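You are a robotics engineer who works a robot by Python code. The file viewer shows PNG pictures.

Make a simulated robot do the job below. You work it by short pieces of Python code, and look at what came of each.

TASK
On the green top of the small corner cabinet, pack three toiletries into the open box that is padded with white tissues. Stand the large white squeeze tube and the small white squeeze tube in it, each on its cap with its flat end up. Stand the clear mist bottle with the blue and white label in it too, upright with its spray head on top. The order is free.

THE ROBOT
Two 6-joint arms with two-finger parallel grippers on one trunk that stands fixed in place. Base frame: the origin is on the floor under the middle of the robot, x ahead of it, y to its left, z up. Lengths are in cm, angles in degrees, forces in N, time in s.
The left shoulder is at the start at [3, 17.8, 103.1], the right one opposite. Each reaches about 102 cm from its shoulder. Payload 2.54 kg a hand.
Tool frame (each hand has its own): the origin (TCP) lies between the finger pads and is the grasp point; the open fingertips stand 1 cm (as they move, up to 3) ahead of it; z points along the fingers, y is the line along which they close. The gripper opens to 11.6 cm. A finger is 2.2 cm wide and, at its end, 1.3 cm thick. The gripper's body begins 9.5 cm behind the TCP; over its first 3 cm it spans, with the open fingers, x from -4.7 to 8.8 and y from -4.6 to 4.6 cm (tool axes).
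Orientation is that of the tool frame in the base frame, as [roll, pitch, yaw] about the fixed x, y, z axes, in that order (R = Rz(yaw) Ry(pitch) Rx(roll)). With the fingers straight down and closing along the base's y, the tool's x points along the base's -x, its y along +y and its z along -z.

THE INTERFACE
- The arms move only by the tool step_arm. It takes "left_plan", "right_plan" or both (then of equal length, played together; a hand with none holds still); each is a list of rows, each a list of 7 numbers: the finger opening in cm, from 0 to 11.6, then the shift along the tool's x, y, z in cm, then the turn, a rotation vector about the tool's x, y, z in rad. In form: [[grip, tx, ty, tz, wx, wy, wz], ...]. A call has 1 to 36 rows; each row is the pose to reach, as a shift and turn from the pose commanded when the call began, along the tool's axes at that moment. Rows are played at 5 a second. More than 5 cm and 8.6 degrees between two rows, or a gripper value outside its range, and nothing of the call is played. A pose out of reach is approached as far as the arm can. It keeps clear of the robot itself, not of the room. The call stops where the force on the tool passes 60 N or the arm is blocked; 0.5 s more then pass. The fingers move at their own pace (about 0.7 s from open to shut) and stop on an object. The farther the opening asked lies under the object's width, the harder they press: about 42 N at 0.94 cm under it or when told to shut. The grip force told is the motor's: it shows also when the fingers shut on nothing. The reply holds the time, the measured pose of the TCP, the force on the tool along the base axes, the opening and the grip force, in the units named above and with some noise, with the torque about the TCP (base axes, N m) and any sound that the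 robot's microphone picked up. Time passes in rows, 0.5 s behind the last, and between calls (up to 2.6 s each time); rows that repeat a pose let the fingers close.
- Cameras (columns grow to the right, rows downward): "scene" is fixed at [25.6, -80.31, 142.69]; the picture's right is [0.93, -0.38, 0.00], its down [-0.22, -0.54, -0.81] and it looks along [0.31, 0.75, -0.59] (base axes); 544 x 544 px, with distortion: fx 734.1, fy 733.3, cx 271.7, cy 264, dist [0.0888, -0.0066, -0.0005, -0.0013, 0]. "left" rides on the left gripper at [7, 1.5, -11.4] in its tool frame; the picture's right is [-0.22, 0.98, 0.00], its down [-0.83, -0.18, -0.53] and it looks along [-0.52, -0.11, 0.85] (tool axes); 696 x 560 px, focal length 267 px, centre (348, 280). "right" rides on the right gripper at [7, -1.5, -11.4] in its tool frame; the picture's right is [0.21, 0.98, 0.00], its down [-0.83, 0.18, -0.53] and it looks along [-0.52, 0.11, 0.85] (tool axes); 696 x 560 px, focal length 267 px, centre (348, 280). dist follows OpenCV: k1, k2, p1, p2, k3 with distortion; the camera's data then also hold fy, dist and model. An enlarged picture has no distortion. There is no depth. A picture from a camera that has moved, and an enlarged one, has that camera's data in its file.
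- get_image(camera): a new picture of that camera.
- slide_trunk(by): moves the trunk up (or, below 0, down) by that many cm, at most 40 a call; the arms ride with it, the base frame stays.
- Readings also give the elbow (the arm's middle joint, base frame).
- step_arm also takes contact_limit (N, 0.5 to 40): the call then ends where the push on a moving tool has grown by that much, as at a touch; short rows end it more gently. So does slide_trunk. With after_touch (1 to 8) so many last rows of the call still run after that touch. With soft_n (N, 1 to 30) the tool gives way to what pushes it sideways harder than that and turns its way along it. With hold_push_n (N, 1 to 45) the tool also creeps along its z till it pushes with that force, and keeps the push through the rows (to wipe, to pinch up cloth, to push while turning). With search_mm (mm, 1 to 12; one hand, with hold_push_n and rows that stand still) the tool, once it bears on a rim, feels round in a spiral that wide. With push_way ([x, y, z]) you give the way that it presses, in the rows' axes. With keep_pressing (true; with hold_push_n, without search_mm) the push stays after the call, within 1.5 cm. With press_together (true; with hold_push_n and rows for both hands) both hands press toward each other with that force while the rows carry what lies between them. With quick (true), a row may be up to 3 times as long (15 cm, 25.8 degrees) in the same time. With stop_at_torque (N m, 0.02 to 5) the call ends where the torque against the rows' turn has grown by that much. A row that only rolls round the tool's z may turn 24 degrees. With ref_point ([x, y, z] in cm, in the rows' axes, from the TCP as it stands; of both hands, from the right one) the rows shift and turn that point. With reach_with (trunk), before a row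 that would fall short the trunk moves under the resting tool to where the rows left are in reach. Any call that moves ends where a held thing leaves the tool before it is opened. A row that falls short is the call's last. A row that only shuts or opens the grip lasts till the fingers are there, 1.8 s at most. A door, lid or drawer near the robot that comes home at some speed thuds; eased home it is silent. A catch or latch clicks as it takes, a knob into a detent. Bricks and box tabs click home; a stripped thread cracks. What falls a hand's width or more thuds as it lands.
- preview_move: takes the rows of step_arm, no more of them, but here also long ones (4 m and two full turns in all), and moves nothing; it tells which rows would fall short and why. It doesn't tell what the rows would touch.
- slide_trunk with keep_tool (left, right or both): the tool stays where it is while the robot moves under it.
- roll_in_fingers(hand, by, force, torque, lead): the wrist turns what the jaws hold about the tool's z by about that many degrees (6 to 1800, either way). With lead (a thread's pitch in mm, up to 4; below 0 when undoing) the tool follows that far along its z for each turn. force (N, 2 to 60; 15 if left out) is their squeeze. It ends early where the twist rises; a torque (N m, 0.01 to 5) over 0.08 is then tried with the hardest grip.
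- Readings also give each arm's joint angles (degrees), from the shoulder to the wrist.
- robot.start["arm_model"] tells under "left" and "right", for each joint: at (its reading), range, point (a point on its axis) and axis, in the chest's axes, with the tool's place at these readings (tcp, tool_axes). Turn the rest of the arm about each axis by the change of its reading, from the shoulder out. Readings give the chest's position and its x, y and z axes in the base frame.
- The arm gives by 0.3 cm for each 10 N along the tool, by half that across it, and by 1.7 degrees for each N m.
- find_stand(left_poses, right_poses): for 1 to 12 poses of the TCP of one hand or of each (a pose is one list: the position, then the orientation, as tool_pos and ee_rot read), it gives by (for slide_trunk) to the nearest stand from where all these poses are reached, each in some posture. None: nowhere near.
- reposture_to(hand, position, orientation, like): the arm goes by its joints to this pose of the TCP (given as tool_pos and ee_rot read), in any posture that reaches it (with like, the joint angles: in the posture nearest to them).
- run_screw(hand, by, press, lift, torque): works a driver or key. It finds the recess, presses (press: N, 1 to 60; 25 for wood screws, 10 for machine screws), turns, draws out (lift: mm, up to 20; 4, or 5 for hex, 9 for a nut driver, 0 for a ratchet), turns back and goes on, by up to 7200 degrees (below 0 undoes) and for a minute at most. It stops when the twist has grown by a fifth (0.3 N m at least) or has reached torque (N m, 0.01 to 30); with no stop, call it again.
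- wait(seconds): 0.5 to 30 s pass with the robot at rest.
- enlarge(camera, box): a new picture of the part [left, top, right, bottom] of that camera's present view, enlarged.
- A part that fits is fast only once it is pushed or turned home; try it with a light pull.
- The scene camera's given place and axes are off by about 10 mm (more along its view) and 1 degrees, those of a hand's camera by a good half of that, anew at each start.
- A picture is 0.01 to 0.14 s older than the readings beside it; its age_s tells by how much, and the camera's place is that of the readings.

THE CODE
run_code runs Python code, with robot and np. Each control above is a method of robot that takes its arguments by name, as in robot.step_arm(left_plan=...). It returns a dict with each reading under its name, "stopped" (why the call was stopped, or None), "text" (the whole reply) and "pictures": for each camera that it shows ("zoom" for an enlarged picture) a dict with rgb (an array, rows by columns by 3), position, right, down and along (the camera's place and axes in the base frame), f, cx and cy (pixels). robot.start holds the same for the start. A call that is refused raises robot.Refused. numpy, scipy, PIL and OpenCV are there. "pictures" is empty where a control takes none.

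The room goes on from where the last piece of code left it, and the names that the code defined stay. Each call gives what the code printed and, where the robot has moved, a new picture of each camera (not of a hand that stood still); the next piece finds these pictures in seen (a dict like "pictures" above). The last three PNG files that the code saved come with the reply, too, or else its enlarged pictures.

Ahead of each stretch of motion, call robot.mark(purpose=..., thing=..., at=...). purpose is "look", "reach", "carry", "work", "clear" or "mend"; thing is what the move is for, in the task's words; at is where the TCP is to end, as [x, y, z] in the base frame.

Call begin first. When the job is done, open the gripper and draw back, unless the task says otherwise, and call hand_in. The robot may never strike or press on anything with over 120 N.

Request:
begin()

```text
The code runs in /workdir/runs/start0.
time_s: 0.0
left_tool_pos: [47.63, 26.71, 87.56]
left_ee_rot: [-179.9, -0.1, 179.9]
left_wrist_force: [-0.1, 1.2, -0.1]
left_wrist_torque: [-0.04, -0.01, 0.01]
left_width: 11.61
left_grasp_force: 0.0
left_joint angles: [11.3, 21.2, 0.0, 136.5, 0.0, 89.9, -11.4]
left_elbow: [15.85, 20.34, 136.12]
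right_tool_pos: [55.76, -22.49, 90.95]
right_ee_rot: [-179.9, -0.1, -179.9]
right_wrist_force: [0.4, -0.2, 0.2]
right_wrist_torque: [-0.01, 0.03, -0.04]
right_width: 11.6
right_grasp_force: 0.2
right_joint angles: [5.1, 27.1, 0.0, 125.4, 0.0, 89.9, -5.1]
right_elbow: [18.78, -18.65, 134.42]
trunk travel left (down, up): [-7.9, 46.1]
chest position: [0.38, 0.04, 102.93]
chest axes: [[1.0, -0.0002, -0.0029], [0.0002, 1.0, -0.0001], [0.0029, 0.0001, 1.0]]
at 0 s; pictures: scene, right, left
```

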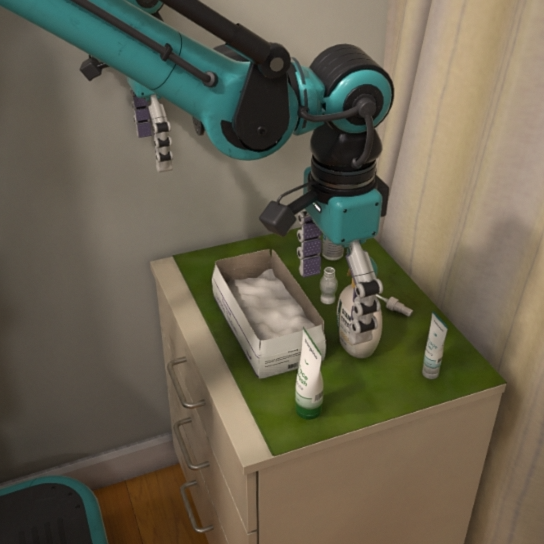

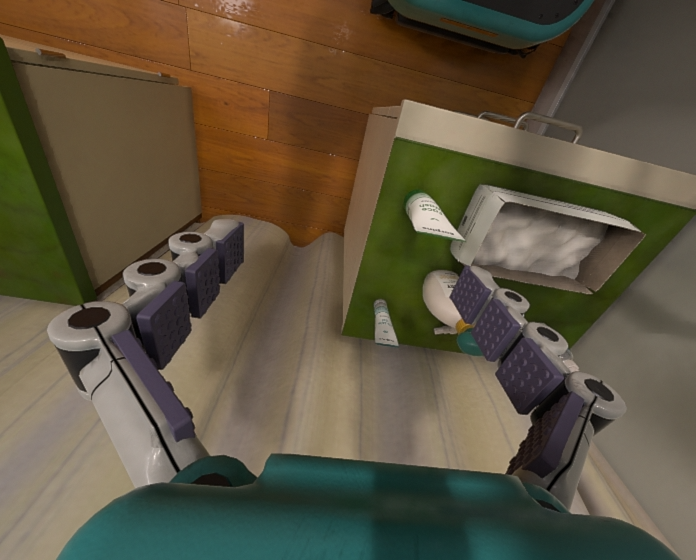

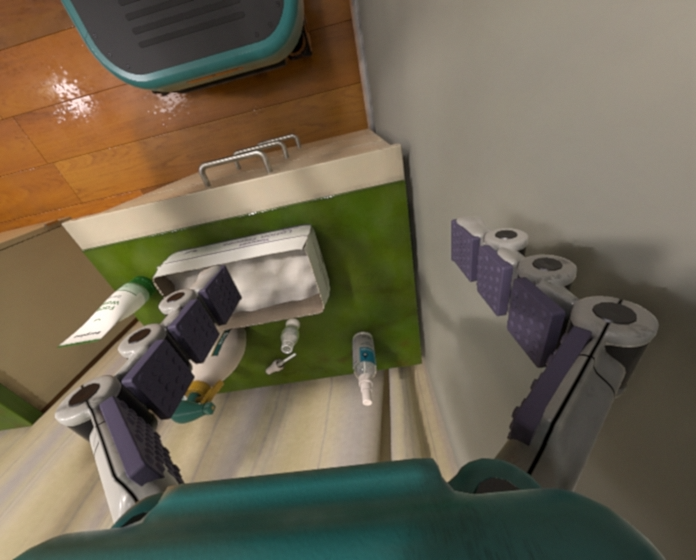

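```python
import pickle
from PIL import Image
S=robot.start
print(S.keys())
for k,p in S['pictures'].items():
    print(k,{a:b for a,b in p.items() if a!='rgb'})
print(S['arm_model'])
z1=robot.enlarge(camera='scene',box=[190,220,470,440])
z2=robot.enlarge(camera='left',box=[130,210,430,430])
z3=robot.enlarge(camera='right',box=[350,160,660,380])
for z in (z1,z2,z3):
    print({a:(b if a!='rgb' else b.shape) for a,b in z['pictures']['zoom'].items()})
```

```text
dict_keys(['stopped', 'text', 'time_s', 'left_tool_pos', 'left_ee_rot', 'left_wrist_force', 'left_wrist_torque', 'left_width', 'left_grasp_force', 'left_joint angles', 'left_elbow', 'right_tool_pos', 'right_ee_rot', 'right_wrist_force', 'right_wrist_torque', 'right_width', 'right_grasp_force', 'right_joint angles', 'right_elbow', 'trunk travel left (down, up)', 'chest position', 'chest axes', 'pictures', 'arm_model'])
scene {'position': array([ 25.6 , -80.31, 142.69]), 'right': array([ 0.925 , -0.3799,  0.    ]), 'down': array([-0.2237, -0.5446, -0.8083]), 'along': array([ 0.3071,  0.7477, -0.5888]), 'f': 734.1, 'cx': 271.7, 'cy': 264.0, 'fy': 733.3, 'dist': array([ 0.0888, -0.0066, -0.0005, -0.0013,  0.    ]), 'model': 'radial', 'age_s': 0.055}
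right {'position': array([ 48.89, -24.04, 102.32]), 'right': array([-0.2152,  0.9766, -0.001 ]), 'down': array([0.826 , 0.1825, 0.5333]), 'along': array([ 0.5209,  0.1139, -0.846 ]), 'f': 267.3, 'cx': 348.0, 'cy': 280.0, 'age_s': 0.045}
left {'position': array([40.69, 28.28, 99.08]), 'right': array([2.133e-01, 9.770e-01, 5.000e-04]), 'down': array([ 0.8269, -0.1808,  0.5325]), 'along': array([ 0.5203, -0.1132, -0.8464]), 'f': 267.3, 'cx': 348.0, 'cy': 280.0, 'age_s': 0.024}
{'left': {'at': [11.34, 21.24, 0.0, 136.49, 0.02, 89.89, -11.35], 'range': [[-129.0, 129.0], [-52.0, 84.0], [0.0, 0.0], [28.0, 167.0], [-164.0, 164.0], [-115.0, 115.0], [-172.0, 172.0]], 'point': [[2.75, 17.8, -16.23], [2.71, 17.8, 0.14], [6.45, 18.55, 10.04], [15.17, 20.32, 33.14], [37.27, 24.74, 9.53], [47.08, 26.7, 9.55], [47.11, 26.7, 3.05]], 'axis': [[-0.0029, -0.0001, 1.0], [0.0, 0.0, 0.0], [0.0, 0.0, 0.0], [0.0, 0.0, 0.0], [-0.9805, -0.1966, -0.0028], [-0.1966, 0.9805, -0.0008], [-0.0048, -0.0002, 1.0]], 'slides': [False, False, False, False, False, False, False], 'tcp': [47.19, 26.71, -14.95], 'tool_axes': [[-1.0, 0.0002, -0.0048], [0.0002, 1.0, 0.0002], [0.0048, 0.0002, -1.0]]}, 'right': {'at': [5.1, 27.12, 0.0, 125.45, 0.0, 89.89, -5.08], 'range': [[-129.0, 129.0], [-52.0, 84.0], [0.0, 0.0], [28.0, 167.0], [-164.0, 164.0], [-115.0, 115.0], [-172.0, 172.0]], 'point': [[2.75, -17.82, -16.24], [2.71, -17.83, 0.14], [7.5, -18.26, 9.59], [18.67, -19.26, 31.65], [45.21, -21.62, 12.8], [55.17, -22.51, 12.83], [55.2, -22.51, 6.33]], 'axis': [[0.0029, 0.0001, -1.0], [0.0, 0.0, 0.0], [0.0, 0.0, 0.0], [0.0, 0.0, 0.0], [0.996, -0.0889, 0.0028], [0.0889, 0.996, 0.0003], [0.0048, -0.0001, -1.0]], 'slides': [False, False, False, False, False, False, False], 'tcp': [55.29, -22.51, -11.67], 'tool_axes': [[-1.0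, 0.0003, -0.0048], [0.0003, 1.0, -0.0001], [0.0048, -0.0001, -1.0]]}}
{'position': array([ 25.6 , -80.31, 142.69]), 'right': array([ 0.925 , -0.3799,  0.    ]), 'down': array([-0.2237, -0.5446, -0.8083]), 'along': array([ 0.3071,  0.7477, -0.5888]), 'f': 1432.5, 'cx': 159.1, 'cy': 143.8, 'age_s': 0.055, 'rgb': (544, 544, 3)}
{'position': array([40.69, 28.28, 99.08]), 'right': array([2.133e-01, 9.770e-01, 5.000e-04]), 'down': array([ 0.8269, -0.1808,  0.5325]), 'along': array([ 0.5203, -0.1132, -0.8464]), 'f': 620.1, 'cx': 505.8, 'cy': 187.2, 'age_s': 0.024, 'rgb': (560, 696, 3)}
{'position': array([ 48.89, -24.04, 102.32]), 'right': array([-0.2152,  0.9766, -0.001 ]), 'down': array([0.826 , 0.1825, 0.5333]), 'along': array([ 0.5209,  0.1139, -0.846 ]), 'f': 600.1, 'cx': -4.5, 'cy': 302.5, 'age_s': 0.045, 'rgb': (560, 696, 3)}
at 0 s; pictures: 002_zoom.png, 003_zoom.png, 004_zoom.png
```

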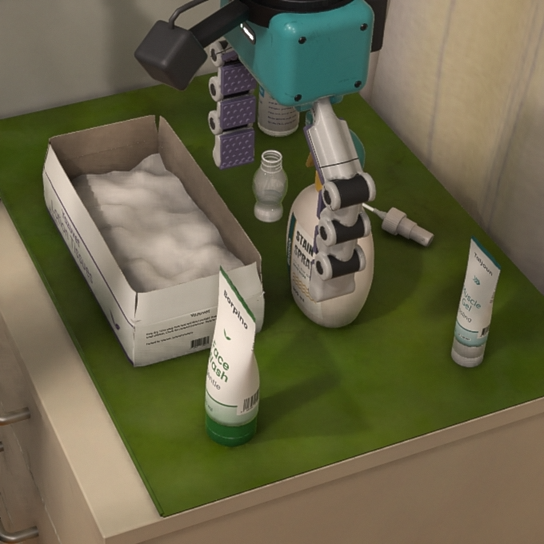

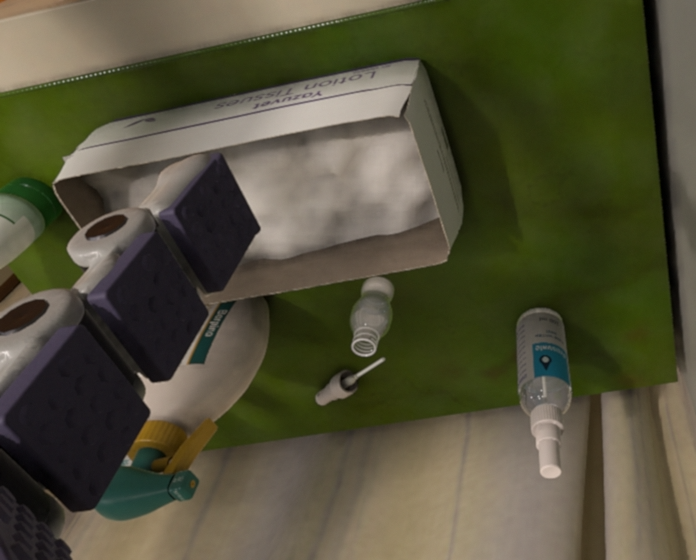

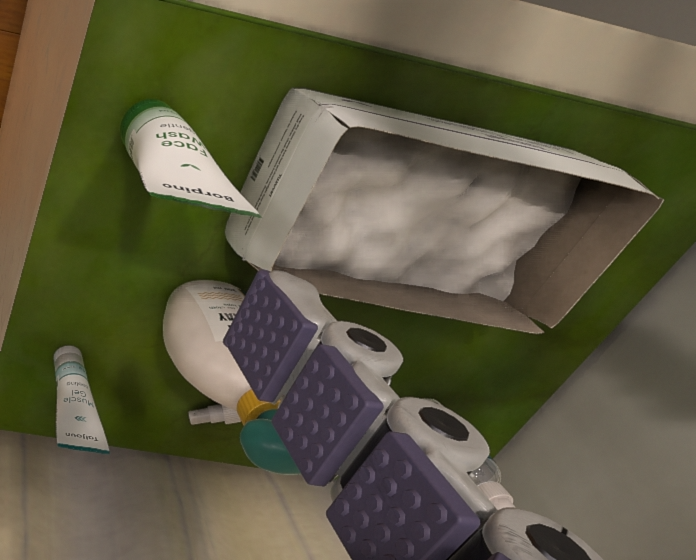

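```python
import cv2
from scipy.spatial.transform import Rotation as Rot
np.set_printoptions(precision=2,suppress=True)
def ray(p,uv):
    u,v=uv
    if 'dist' in p and p.get('dist') is not None:
        K=np.array([[p['f'],0,p['cx']],[0,p.get('fy',p['f']),p['cy']],[0,0,1]])
        x,y=cv2.undistortPoints(np.array([[[u,v]]],float),K,np.array(p['dist']))[0,0]
    else:
        x=(u-p['cx'])/p['f']; y=(v-p['cy'])/p['f']
    d=np.array(p['along'])+x*np.array(p['right'])+y*np.array(p['down'])
    return np.array(p['position'],float),d/np.linalg.norm(d)
def tri(*obs):
    A=np.zeros((3,3));b=np.zeros(3);rs=[]
    for p,uv in obs:
        o,d=ray(p,uv);M=np.eye(3)-np.outer(d,d);A+=M;b+=M@o;rs.append((o,M))
    X=np.linalg.solve(A,b)
    return X,np.array([np.linalg.norm(M@(X-o)) for o,M in rs])
def onz(p,uv,z):
    o,d=ray(p,uv);return o+d*(z-o[2])/d[2]
def proj(p,X):
    d=np.array(X,float)-p['position'];z=d@p['along']
    x=d@p['right']/z;y=d@p['down']/z
    if p.get('dist') is not None:
        k1,k2,p1,p2,k3=p['dist'];r2=x*x+y*y;s=1+k1*r2+k2*r2*r2
        x,y=x*s+2*p1*x*y+p2*(r2+2*x*x),y*s+p1*(r2+2*y*y)+2*p2*x*y
    return np.array([p['cx']+p['f']*x,p['cy']+p.get('fy',p['f'])*y])
def zoom(cam,box): return robot.enlarge(camera=cam,box=box)['pictures']['zoom']
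Zs,Zl,Zr=[z['pictures']['zoom'] for z in (z1,z2,z3)]
P0=S['pictures']
a1=zoom('scene',[260,315,370,425])
a2=zoom('scene',[390,300,480,390])
a3=zoom('right',[385,175,485,255])
```

```text
at 0 s; pictures: 005_zoom.png, 006_zoom.png, 007_zoom.png
```

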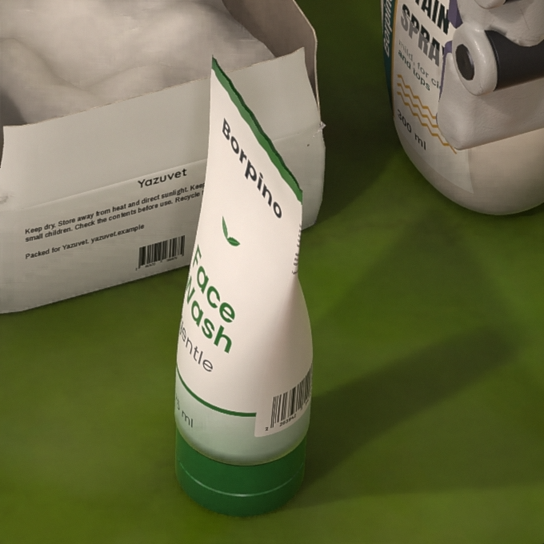

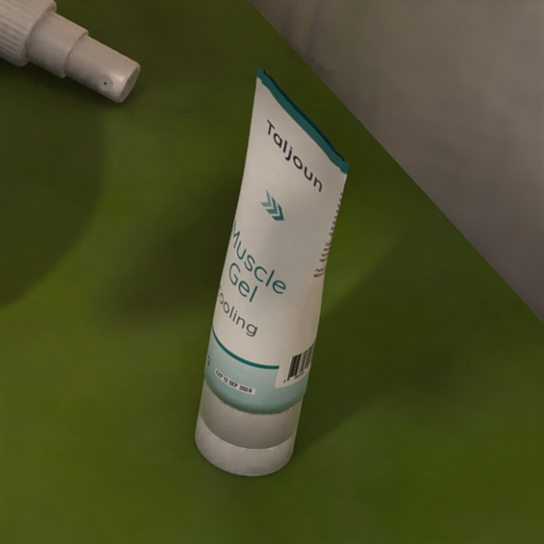

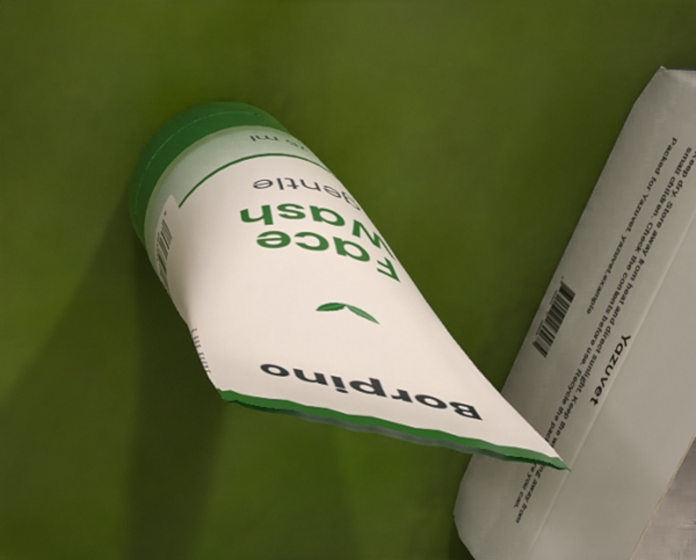

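```python
a4=zoom('right',[340,285,440,365])
a5=zoom('left',[305,320,425,416])
a6=zoom('scene',[200,240,345,385])
```

```text
at 0 s; pictures: 008_zoom.png, 009_zoom.png, 010_zoom.png
```

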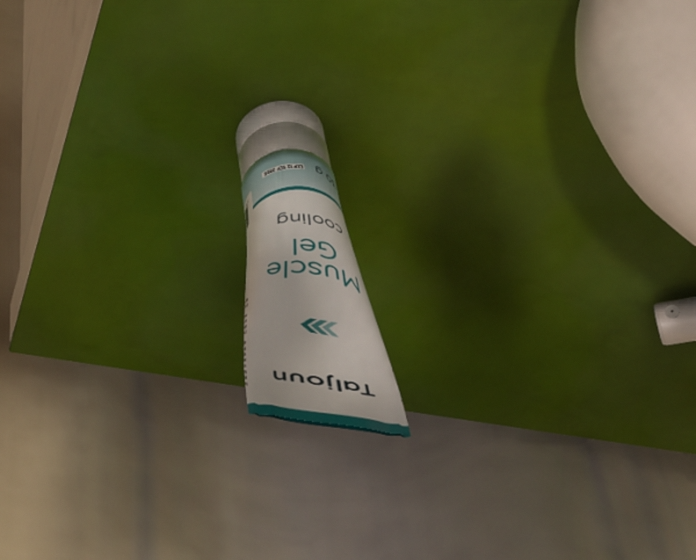

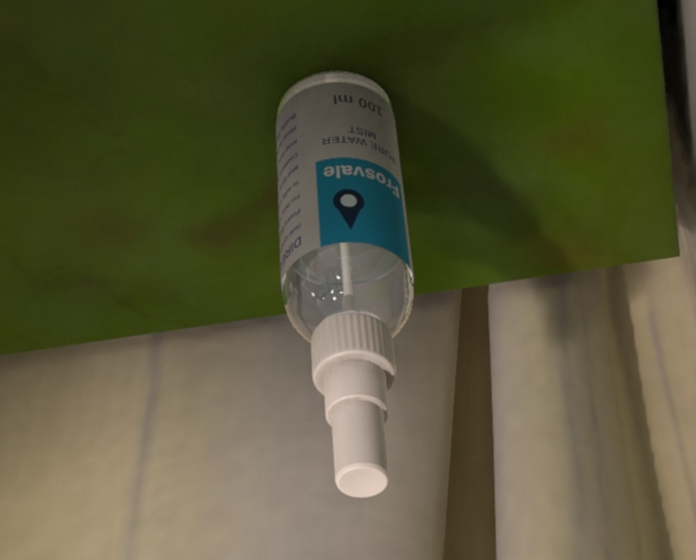

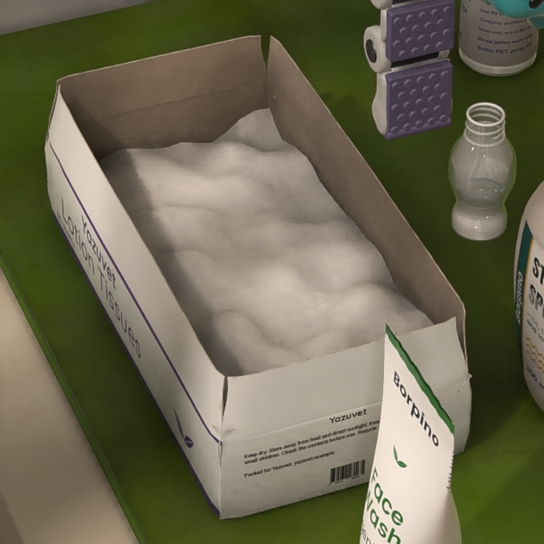

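```python
s,l,r=P0['scene'],P0['left'],P0['right']
def T(n,*o):
    X,e=tri(*o);print(n,X,e);return X
T('tab x-y-',(s,(274,455)),(r,(395,138)),(l,(80,250)))
T('tab x-y- sr',(Zs,(163,517)),(r,(395,138)))
T('tab x+y-',(s,(505,383)),(a4,(10,350)))
T('tab x-y+',(s,(173,256)),(l,(404,181)))
T('big +y',(a1,(213,57)),(a3,(570,468)))
T('big -y',(a1,(302,194)),(a3,(220,398)))
T('sm +y',(a2,(261,68)),(a4,(410,435)))
T('sm -y',(a2,(348,166)),(a4,(248,412)))
T('box --',(a6,(226,377)),(Zr,(348,127)),(Zl,(54,183)))
T('box -+',(a6,(58,80)),(Zr,(662,201)),(Zl,(403,117)))
T('box ++',(a6,(266,36)),(Zr,(546,331)),(Zl,(448,259)))
T('box +-',(a6,(460,315)),(Zr,(272,271)))
T('box -- bot',(a6,(222,518)),(Zr,(296,89)))
T('minibottle top',(a6,(485,110)),(Zl,(364,346)))
T('sprayhead end',(Zs,(431,240)),(Zr,(191,417)),(Zl,(319,400)))
```

```text
tab x-y- [ 50.65 -17.51  60.38] [1.02 0.49 0.83]
tab x-y- sr [ 51.14 -17.18  59.63] [0.64 0.64]
tab x+y- [ 92.25 -16.08  56.96] [0.34 0.34]
tab x-y+ [51.2  34.2  59.99] [0.8 0.8]
big +y [59.39 -7.77 73.23] [0.81 0.81]
big -y [ 59.52 -13.8   72.91] [0.71 0.71]
sm +y [83.17 -6.84 67.48] [0.47 0.47]
sm -y [ 82.73 -11.48  68.01] [0.44 0.44]
box -- [54.62 -2.42 67.61] [1.03 0.53 0.58]
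box -+ [54.81 19.28 67.59] [1.12 0.65 0.49]
box ++ [65.14 19.14 67.44] [1.13 0.84 0.33]
box +- [65.66 -1.26 66.22] [1.1 1.1]
box -- bot [54.38 -2.94 60.73] [0.84 0.84]
minibottle top [73.16 10.52 66.45] [0.78 0.78]
sprayhead end [83.86  1.35 60.73] [1.28 1.17 0.42]
at 0 s; pictures: none, as the robot has not moved
```

```python
b1=zoom('scene',[270,200,420,350])
b2=zoom('scene',[100,80,200,180])
b3=zoom('right',[440,170,660,347])
```

```text
at 0 s; pictures: 011_zoom.png, 012_zoom.png, 013_zoom.png
```

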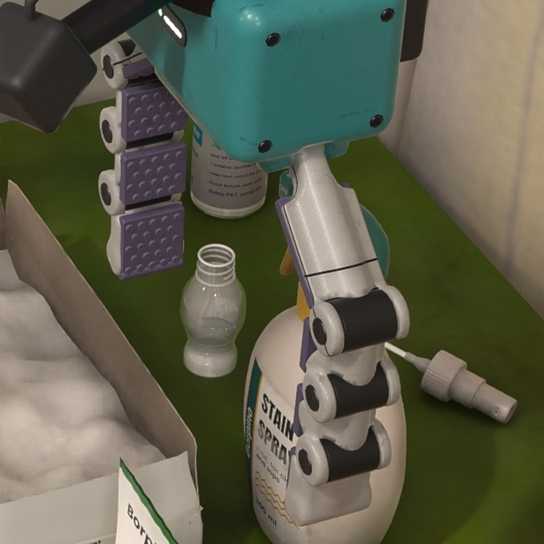

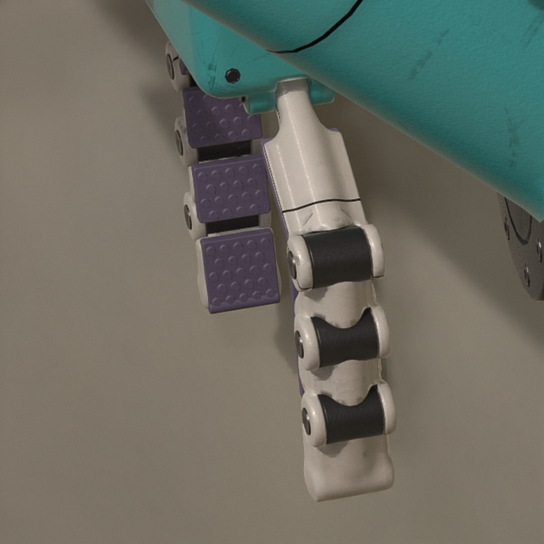

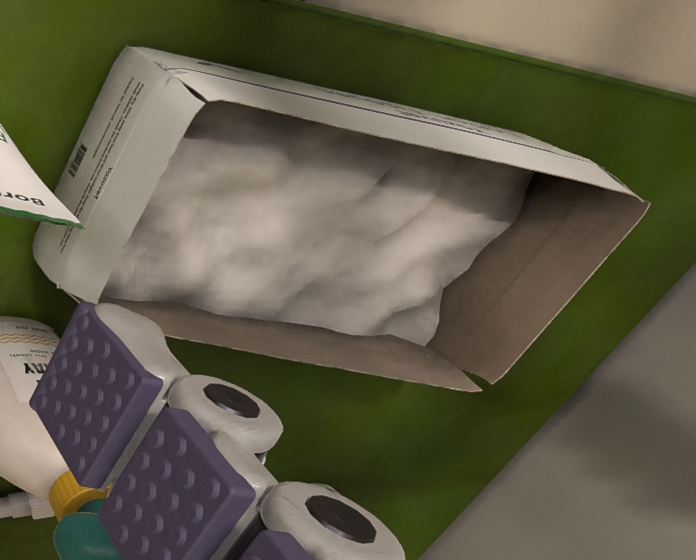

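```python
b4=zoom('right',[100,200,300,361])
b5=zoom('right',[420,250,620,411])
b6=zoom('left',[140,200,340,361])
```

```text
at 0 s; pictures: 014_zoom.png, 015_zoom.png, 016_zoom.png
```

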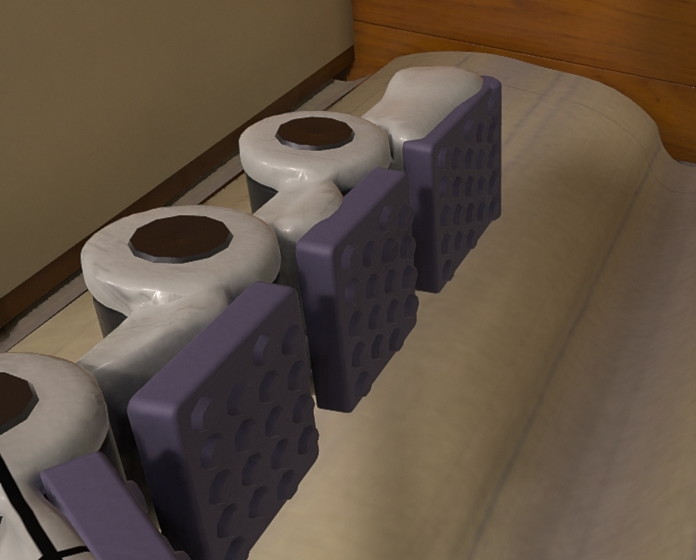

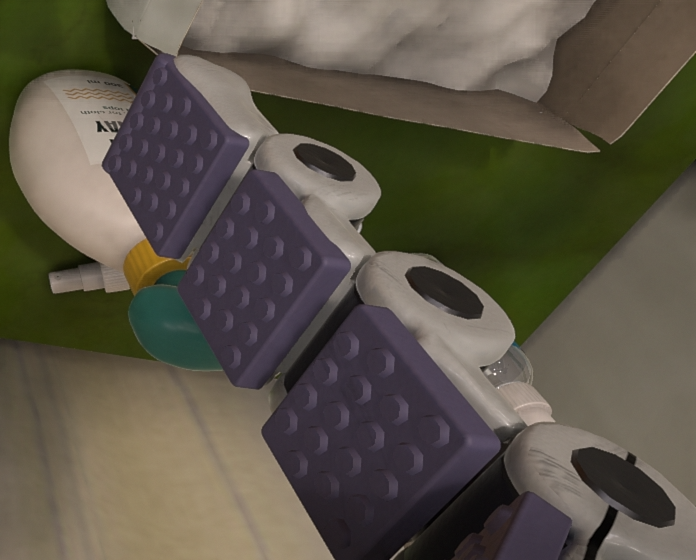

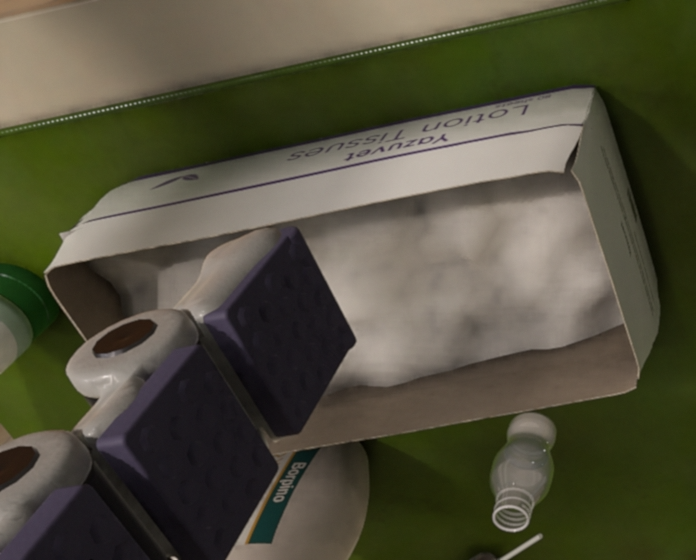

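```python
b7=zoom('left',[370,130,570,291])
b8=zoom('scene',[140,230,290,380])
b9=zoom('scene',[225,400,325,500])
```

```text
at 0 s; pictures: 017_zoom.png, 018_zoom.png, 019_zoom.png
```

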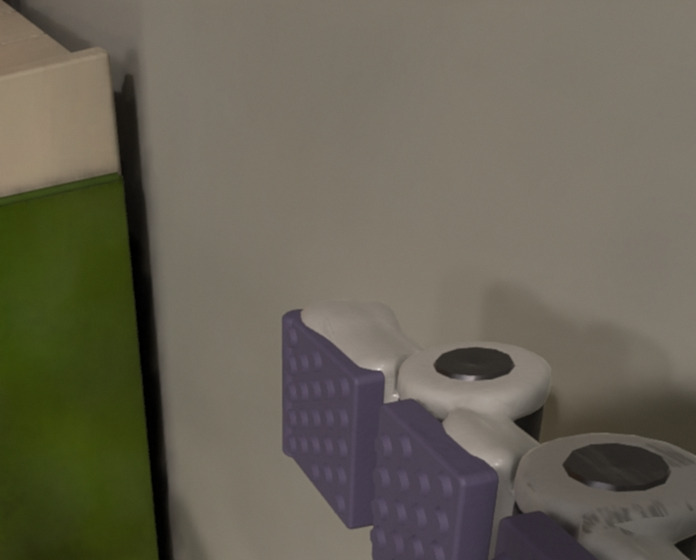

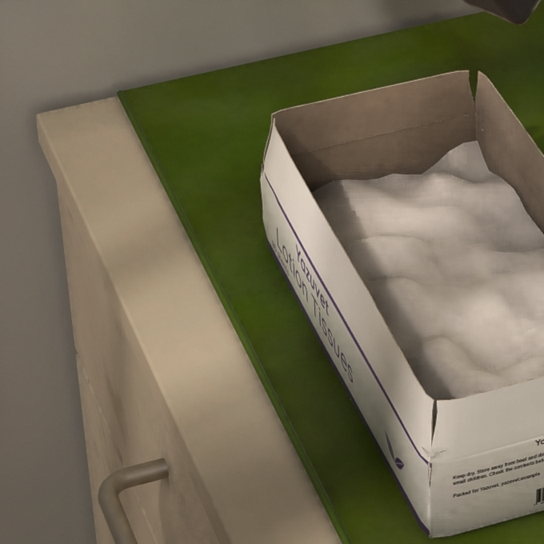

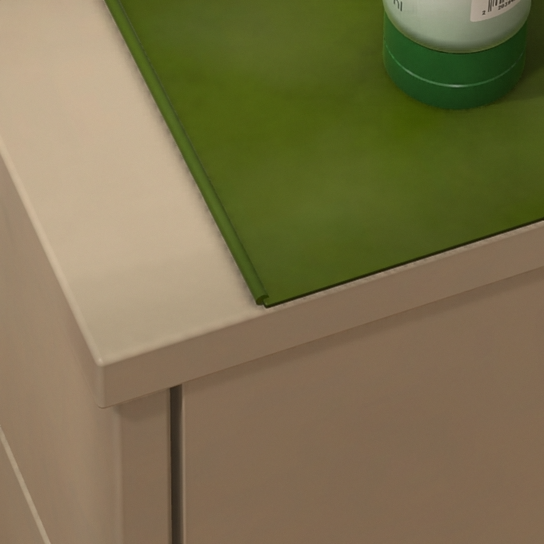

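```python
c1=zoom('left',[40,200,230,353])
c2=zoom('right',[360,85,600,278])
c3=zoom('scene',[450,340,530,420])
```

```text
at 0 s; pictures: 020_zoom.png, 021_zoom.png, 022_zoom.png
```

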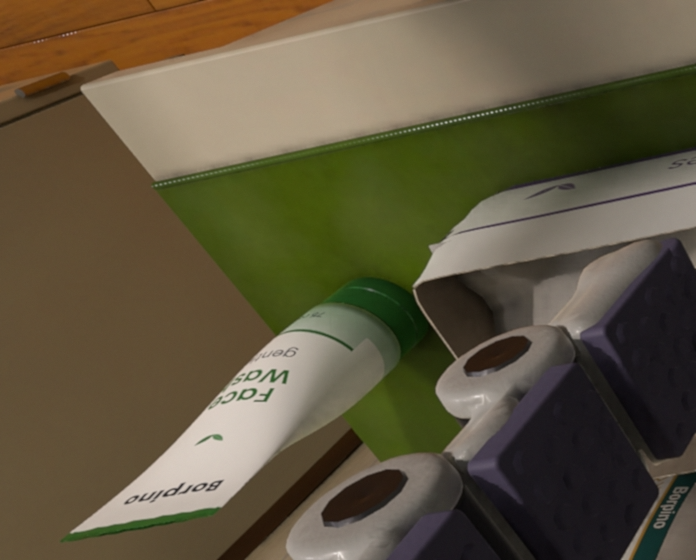

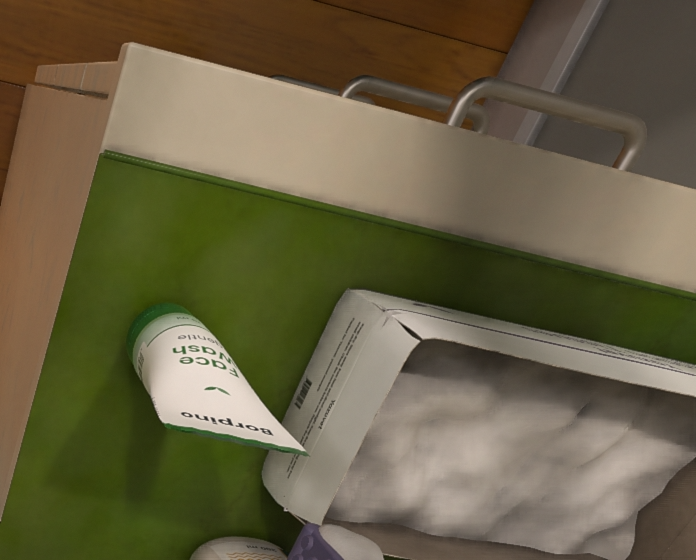

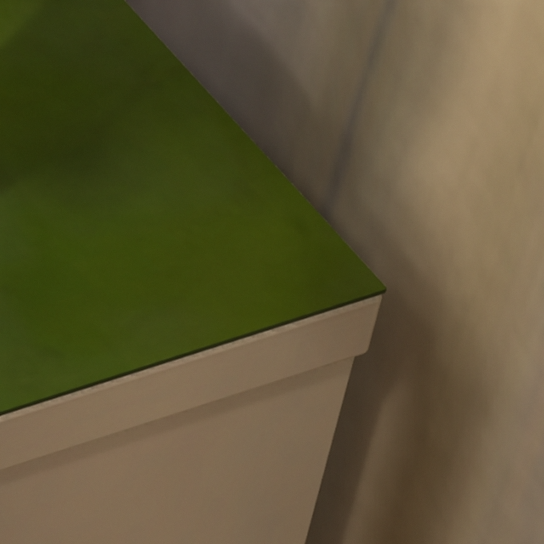

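```python
from scipy.optimize import least_squares
def tag(c,*ps):
    for p in ps: p['cam']=c
tag('scene',s,Zs,a1,a2,a6,b1,b2,b8,b9,c3)
tag('left',l,Zl,a5,b6,b7,c1)
tag('right',r,Zr,a3,a4,b3,b4,b5,c2)
def Rm(e): return Rot.from_euler('xyz',e,degrees=True).as_matrix()
CAL={c:np.zeros(6) for c in ('scene','left','right')}
def cor(p,cal=None):
    c=(cal or CAL)[p['cam']]
    Rc=np.stack([p['right'],p['down'],p['along']],1)
    q=dict(p);q['position']=np.array(p['position'])+Rc@c[:3]
    R2=Rc@Rot.from_rotvec(np.radians(c[3:])).as_matrix()
    q['right'],q['down'],q['along']=R2.T
    return q
OBS={
'w--':[(b9,(101,364)),(c2,(127,44)),(c1,(82,88))],
'g--':[(b9,(262,298)),(c2,(102,153)),(c1,(154,186))],
'w-+':[(b8,(38,115)),(b7,(105,51))],
'g-+':[(b8,(118,93)),(b7,(121,177))],
'g+-':[(c3,(386,290)),(a4,(10,350))],
'big+':[(a1,(213,56)),(a3,(570,469)),(c1,(218,513))],
'big-':[(a1,(302,192)),(a3,(221,401)),(c1,(61,542))],
'sm+':[(a2,(261,67)),(a4,(410,436))],
'sm-':[(a2,(348,163)),(a4,(248,413))],
'box--':[(a6,(226,377)),(b3,(207,102)),(b6,(46,273))],
'box-+':[(a6,(58,80)),(b3,(649,203)),(b6,(572,171))],
'box++a':[(a6,(261,36)),(b3,(493,384)),(b6,(639,379))],
'box++b':[(a6,(272,36)),(b3,(482,391)),(b6,(635,391))],
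'mini':[(b1,(216,253)),(b6,(511,517))],
'leaf':[(a1,(228,238)),(a3,(347,307)),(c1,(213,437))],
'boxf--':[(a6,(221,441)),(b3,(162,70)),(b6,(62,236))],
}
ONZ=[(a5,(679,256))]  # g++ 
FING=[ # hand, sx, sy, which(0 tip,1 upper), pic, uv
('right',1,1,0,b1,(121,279)),('right',-1,1,0,b1,(184,265)),('right',1,1,1,b1,(121,216)),('right',-1,1,1,b1,(183,203)),
('left',1,1,0,b2,(210,312)),('left',-1,1,0,b2,(280,302)),('left',1,1,1,b2,(201,240)),('left',-1,1,1,b2,(272,231)),
('right',1,1,0,b5,(161,54)),('right',-1,1,0,b5,(102,168)),('right',1,1,1,b5,(234,143)),('right',-1,1,1,b5,(164,257)),
('right',1,-1,0,b4,(500,79)),('right',-1,-1,0,b4,(500,216)),('right',1,-1,1,b4,(432,146)),('right',-1,-1,1,b4,(438,292)),
('left',1,-1,0,b6,(296,228)),('left',-1,-1,0,b6,(356,342)),('left',1,-1,1,b6,(218,322)),('left',-1,-1,1,b6,(295,435)),
('left',1,1,0,b7,(283,314)),('left',-1,1,0,b7,(283,452)),('left',1,1,1,b7,(358,378)),('left',-1,1,1,b7,(350,527)),
]
names=list(OBS)
def BA(verbose=True):
    global CAL,PT,FP,ZT
    names=list(OBS)
    X0=np.concatenate([np.concatenate([CAL[c] for c in CAL]),[1.1,5.8,1.0,5.8,-1.5,60]]+[tri(*[(cor(p),uv) for p,uv in OBS[n]])[0] for n in names])
    def un(x):
        cal={c:x[6*i:6*i+6] for i,c in enumerate(CAL)}
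        return cal,x[18:23],x[23],{n:x[24+3*i:27+3*i] for i,n in enumerate(names)}
    def res(x,lab=False):
        cal,fp,zt,pt=un(x);out=[];L=[];cache={}
        def cp(p):
            if id(p) not in cache: cache[id(p)]=cor(p,cal)
            return cache[id(p)]
        for n in names:
            for p,uv in OBS[n]:
                sig=0.0008 if p['cam']=='scene' else 0.0025
                out.append((proj(cp(p),pt[n])-uv)/p['f']/sig);L.append((n,p['cam']))
        for h,sx,sy,w,p,uv in FING:
            X=np.array(S[h+'_tool_pos'])+Rm(S[h+'_ee_rot'])@np.array([sx*fp[0],sy*fp[1+2*w],fp[2+2*w]])
            sig=0.0015 if p['cam']=='scene' else 0.005
            out.append((proj(cp(p),X)-uv)/p['f']/sig);L.append((h,p['cam']))
        for c in cal:
            sg=np.array([1,1,1.5,1,1,1]) if c=='scene' else np.array([.5,.5,.7,.6,.6,.6])
            out.append(cal[c]/sg);L.append(c)
        out.append((fp-[1.1,5.8,1.0,5.8,-1.5])/[.05,.1,.2,.1,1]);L.append('fp')
        out.append(np.array([pt['g--'][2]-zt-.1,pt['g-+'][2]-zt-.1,pt['g+-'][2]-zt,pt['w--'][2]-zt+.15,pt['w-+'][2]-zt+.15])/.08);L.append('flat')
        out.append(np.array([pt['big+'][2]-pt['big-'][2],pt['sm+'][2]-pt['sm-'][2]])/.08);L.append('lev')
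        if lab: return list(zip(L,out))
        return np.concatenate(out)
    o=least_squares(res,X0,loss='soft_l1')
    CAL,FP,ZT,PT=un(o.x)
    sd=np.sqrt(np.diag(np.linalg.inv(o.jac.T@o.jac)))
    if verbose:
        print(CAL,FP,ZT,sd[23],o.cost)
        for i,n in enumerate(names): print(n,PT[n],sd[24+3*i:27+3*i])
        for a,b in res(o.x,True):
            if np.abs(b).max()>1.8: print('res',a,b)
BA()
print(onz(cor(a5),(679,256),ZT))
```

```text
{'scene': array([-0.52, -0.11,  0.95, -0.12, -0.32, -0.44]), 'left': array([ 0.39,  0.25,  0.47, -0.08,  0.36, -0.13]), 'right': array([-0.4 ,  0.18,  0.03, -0.2 ,  0.05,  0.63])} [ 1.08  5.79  0.99  5.92 -1.26] 59.68167398092659 0.35139583762928717 12.37714822735833
w-- [ 46.45 -17.07  59.5 ] [0.18 0.11 0.35]
g-- [ 50.91 -16.94  59.83] [0.18 0.11 0.35]
w-+ [46.35 34.68 59.53] [0.18 0.19 0.36]
g-+ [50.91 34.78 59.78] [0.2  0.2  0.36]
g+- [ 89.87 -17.05  59.68] [0.46 0.21 0.36]
big+ [59.01 -7.9  73.67] [0.13 0.1  0.27]
big- [ 58.97 -14.13  73.76] [0.14 0.09 0.28]
sm+ [79.96 -9.07 70.94] [0.34 0.21 0.38]
sm- [ 79.97 -13.04  70.95] [0.34 0.19 0.38]
box-- [54.82 -1.8  67.24] [0.14 0.1  0.28]
box-+ [54.91 20.   67.24] [0.14 0.1  0.28]
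box++a [64.97 19.92 67.25] [0.17 0.12 0.29]
box++b [65.45 19.61 67.33] [0.17 0.13 0.29]
mini [72.67 11.37 66.48] [0.22 0.14 0.33]
leaf [ 58.23 -11.05  69.64] [0.15 0.1  0.29]
boxf-- [54.39 -2.64 64.54] [0.16 0.11 0.29]
res ('left', 'left') [ 0.4  -1.89]
[89.77 34.79 59.68]
at 0 s; pictures: none, as the robot has not moved
```

```python
def C(p): return cor(p)
def circ(c,rad,z,n=48):
    t=np.linspace(0,2*np.pi,n);return np.stack([c[0]+rad*np.cos(t),c[1]+rad*np.sin(t),np.full(n,z)],1)
def fitcyl(obs):
    # silhouette points of a vertical cylinder: (pic,uv)
    rs=[ray(C(p),uv) for p,uv,sg in obs]
    def f(x):
        out=[]
        for (o,d),(p,uv,sg) in zip(rs,obs):
            n=np.array([-d[1],d[0]]);n/=np.linalg.norm(n)
            out.append(abs(n@(x[:2]-o[:2]))-x[2])
        return out
    return f
print('bottle base front left cam',onz(C(a5),(335,71),ZT),'scene',onz(C(b1),(229,219),ZT))
o=least_squares(fitcyl([(a5,(277,130),0),(a5,(395,120),0),(a5,(280,270),0),(a5,(413,270),0),(b1,(191,180),0),(b1,(266,180),0)]),[78,22,1.8]);print(o.x,o.fun)
BOT=o.x
def hgt(p,uv,xy):
    o,d=ray(C(p),uv);t=(np.array(xy)-o[:2])@d[:2]/(d[:2]@d[:2]);return o+t*d
for n,uv in dict(top=(361,480),collar_top=(354,376),collar_bot=(352,338),shoulder=(347,285),step=(357,411)).items(): print(n,hgt(a5,uv,BOT[:2]))
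for n,u1,u2 in [('top',(335,480),(388,480)),('collar',(312,372),(396,372)),('mid',(325,405),(388,405))]:
    print(n,np.linalg.norm(hgt(a5,u1,BOT[:2])-hgt(a5,u2,BOT[:2])))
print('big cap',hgt(a1,(176,465),(59,-11)),hgt(a1,(305,475),(59,-11)),onz(C(a1),(238,517),ZT))
print('sm cap',hgt(a2,(196,432),(80,-11.05)),hgt(a2,(294,450),(80,-11.05)),onz(C(a2),(240,475),ZT))
print('spray top',tri((C(Zl),(184,486)),(C(b1),(288,183))))
print('spray base', onz(C(Zs),(333,327),ZT))
print('tissue ++ corner',tri((C(a6),(268,109)),(C(b3),(425,346)),(C(b6),(624,324))))
print('tissue far edge dip',tri((C(a6),(212,142)),(C(b3),(468,269))))
def enh(p,name,box=None,sc=2):
    im=p['rgb'].astype(float).mean(2)
    lo,hi=np.percentile(im,35),np.percentile(im,99.5)
    im=np.clip((im-lo)/(hi-lo),0,1)*255
    Image.fromarray(im.astype(np.uint8)).resize((int(im.shape[1]*sc),int(im.shape[0]*sc)),Image.BICUBIC).save(name)
d1=zoom('scene',[222,255,322,355]);d2=zoom('right',[468,185,618,306]);d3=zoom('left',[220,240,330,328])
tag('scene',d1);tag('right',d2);tag('left',d3)
enh(d1,'e1.png',sc=1.5);enh(d2,'e2.png',sc=1.5);enh(d3,'e3.png',sc=1.5)
```

```text
bottle base front left cam [77.89 23.92 59.68] scene [78.93 22.06 59.68]
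[79.56 23.6   2.01] [ 0.    0.01  0.03  0.03 -0.03 -0.03]
top [79.56 23.6  73.69]
collar_top [79.56 23.61 70.44]
collar_bot [79.56 23.63 69.15]
shoulder [79.56 23.59 67.23]
step [79.56 23.62 71.58]
top 1.426903999865908
collar 2.415531190561828
mid 1.7751212427637506
big cap [ 57.23 -10.19  59.71] [ 60.74 -11.91  59.6 ] [ 58.14 -12.75  59.68]
sm cap [ 78.98 -10.26  59.72] [ 80.96 -11.84  59.8 ] [ 79.24 -12.02  59.68]
spray top (array([71.38,  2.52, 76.82]), array([0.07, 0.07]))
spray base [71.43 -3.96 59.68]
tissue ++ corner (array([64.93, 19.04, 63.49]), array([0.09, 0.26, 0.33]))
tissue far edge dip (array([59.47, 12.96, 67.82]), array([0.52, 0.52]))
at 0 s; pictures: e1.png, e2.png, e3.png
```

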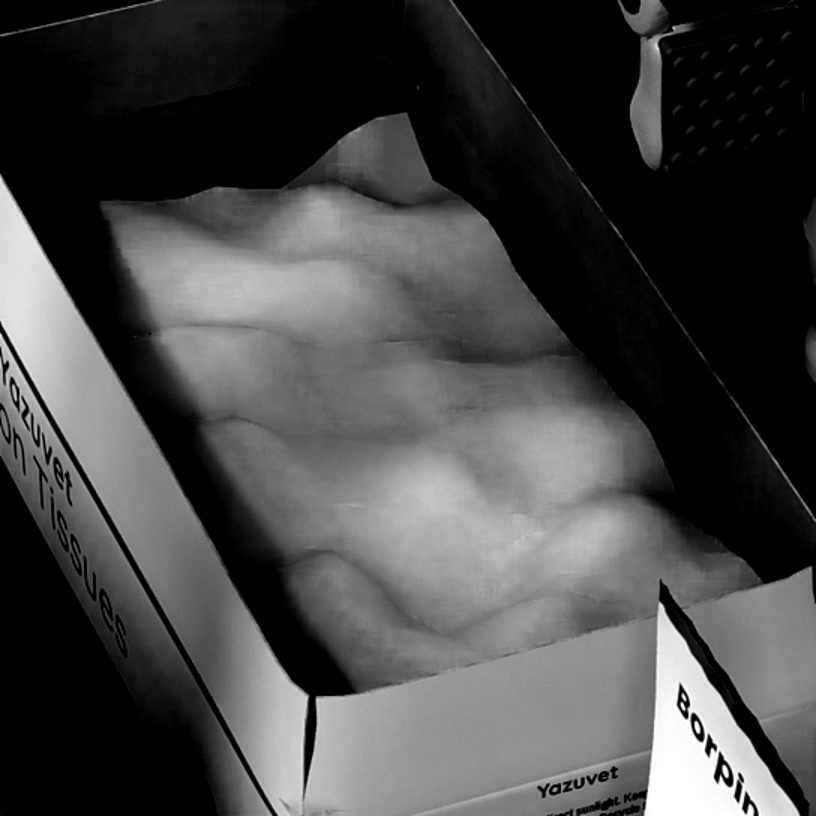

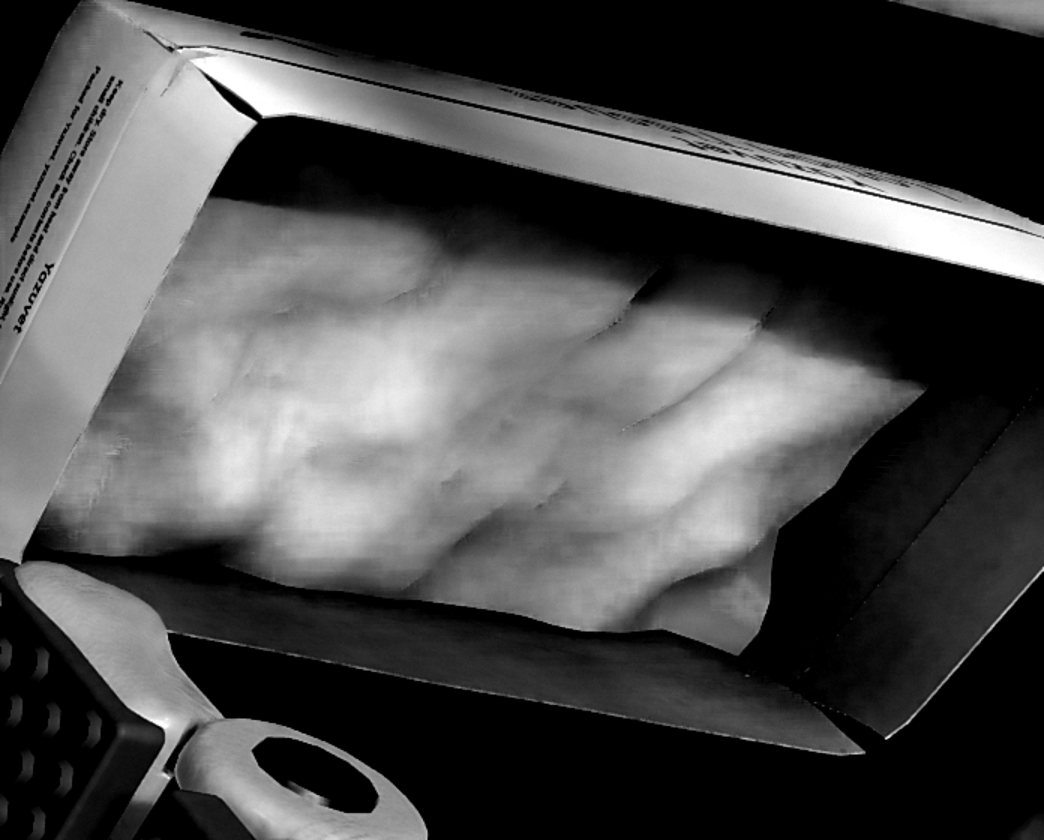

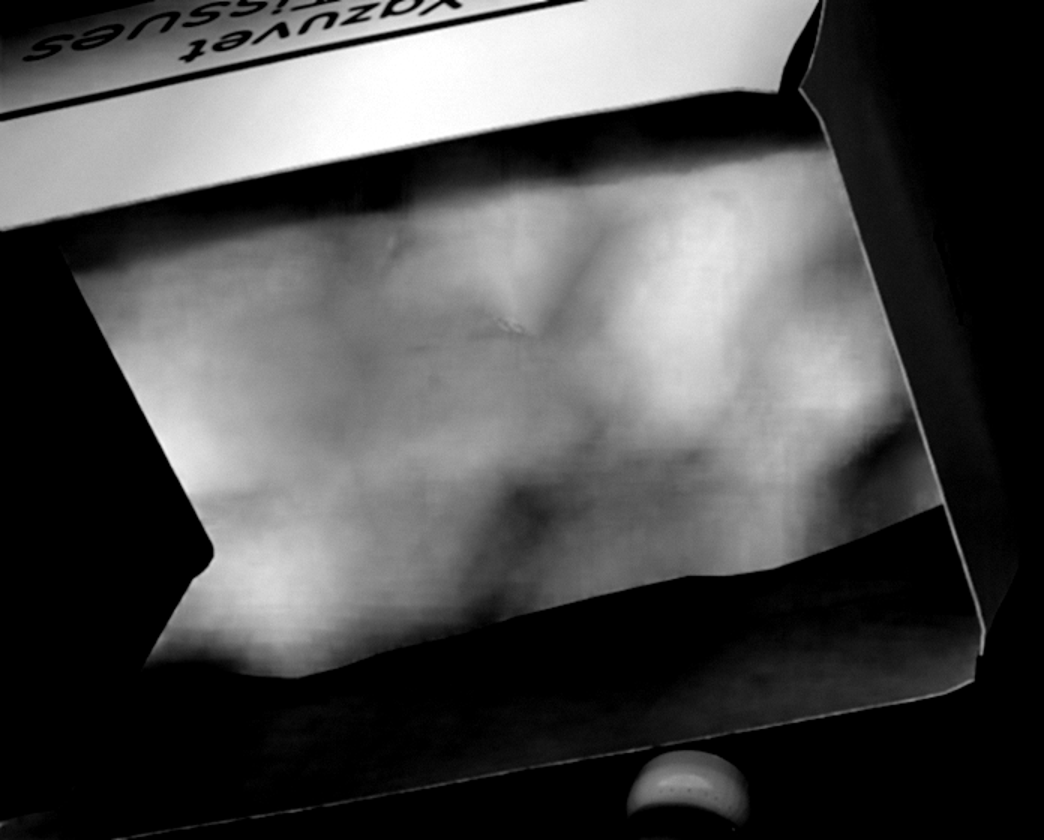

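```python
from scipy import ndimage as ndi
def projN(p,X):
    d=X-p['position'];z=d@p['along']
    return p['cx']+p['f']*(d@p['right'])/z,p['cy']+p['f']*(d@p['down'])/z
gx=np.arange(55.5,65.01,0.1);gy=np.arange(-1.5,19.6,0.1)
GX,GY=np.meshgrid(gx,gy,indexing='ij')
def samp(p,Z):
    q=C(p);u,v=projN(q,np.stack([GX,GY,Z+0*GX],-1))
    g=ndi.gaussian_filter(p['rgb'].astype(float).mean(2),1.5)
    return ndi.map_coordinates(g,[v,u],order=1,mode='nearest')
ims=[]
for p in (d1,d2,d3):
    a=samp(p,62.8);m=np.percentile(a,98);ims.append(np.clip((a/m-0.5)*2,0,1)*255)
Image.fromarray(np.vstack(ims).astype(np.uint8)).resize((len(gy)*4,len(gx)*12),Image.BICUBIC).save('rect.png')
# tissue edge against the rear wall
for uv in [(150,665),(300,677),(450,637),(600,595),(690,577),(770,570),(860,535),(940,505)]:
    o,d=ray(C(d3),np.array(uv)/1.5);print(o+d*(65.6-o[0])/d[0])
def Rtool(tilt=0,yaw=0,head=0):
    R0=np.diag([-1.,1,-1])
    return Rot.from_euler('z',head,degrees=True).as_matrix()@Rot.from_euler('y',-tilt,degrees=True).as_matrix()@Rot.from_euler('z',yaw,degrees=True).as_matrix()@R0
CMD={h:[np.array(S[h+'_tool_pos']),Rm(S[h+'_ee_rot']),11.6] for h in ('left','right')}
def row(h,p,R,g):
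    p0,R0,_=CMD[h]
    return [float(g)]+list(map(float,R0.T@(np.array(p)-p0)))+list(map(float,Rot.from_matrix(R0.T@R).as_rotvec()))
print(Rtool(20))
for t in (12,20): print(t,robot.preview_move(left_plan=[row('left',[76,23.6,77],Rtool(t),7),row('left',[79.2,23.6,67.3],Rtool(t),7),row('left',[59.6,14.8,69],Rtool(t),7)])['text'])
for t in (5,8,12): print(t,robot.preview_move(right_plan=[row('right',[59,-11,73],Rtool(0,90),5),row('right',[79,-11,76],Rtool(t,90),5),row('right',[79.6,-11,70],Rtool(t,90),5)])['text'])
```

```text
[65.6   3.71 62.4 ]
[65.6   7.01 63.61]
[65.6  9.7 63.2]
[65.6  12.39 62.72]
[65.6  14.05 62.66]
[65.6  15.56 62.89]
[65.6  17.13 62.3 ]
[65.6  18.55 61.8 ]
[[-0.94  0.    0.34]
 [ 0.    1.    0.  ]
 [-0.34  0.   -0.94]]
12 every row is in reach
20 every row is in reach
5 every row is in reach
8 every row is in reach
12 every row is in reach
at 0 s; pictures: scene, rect.png
```

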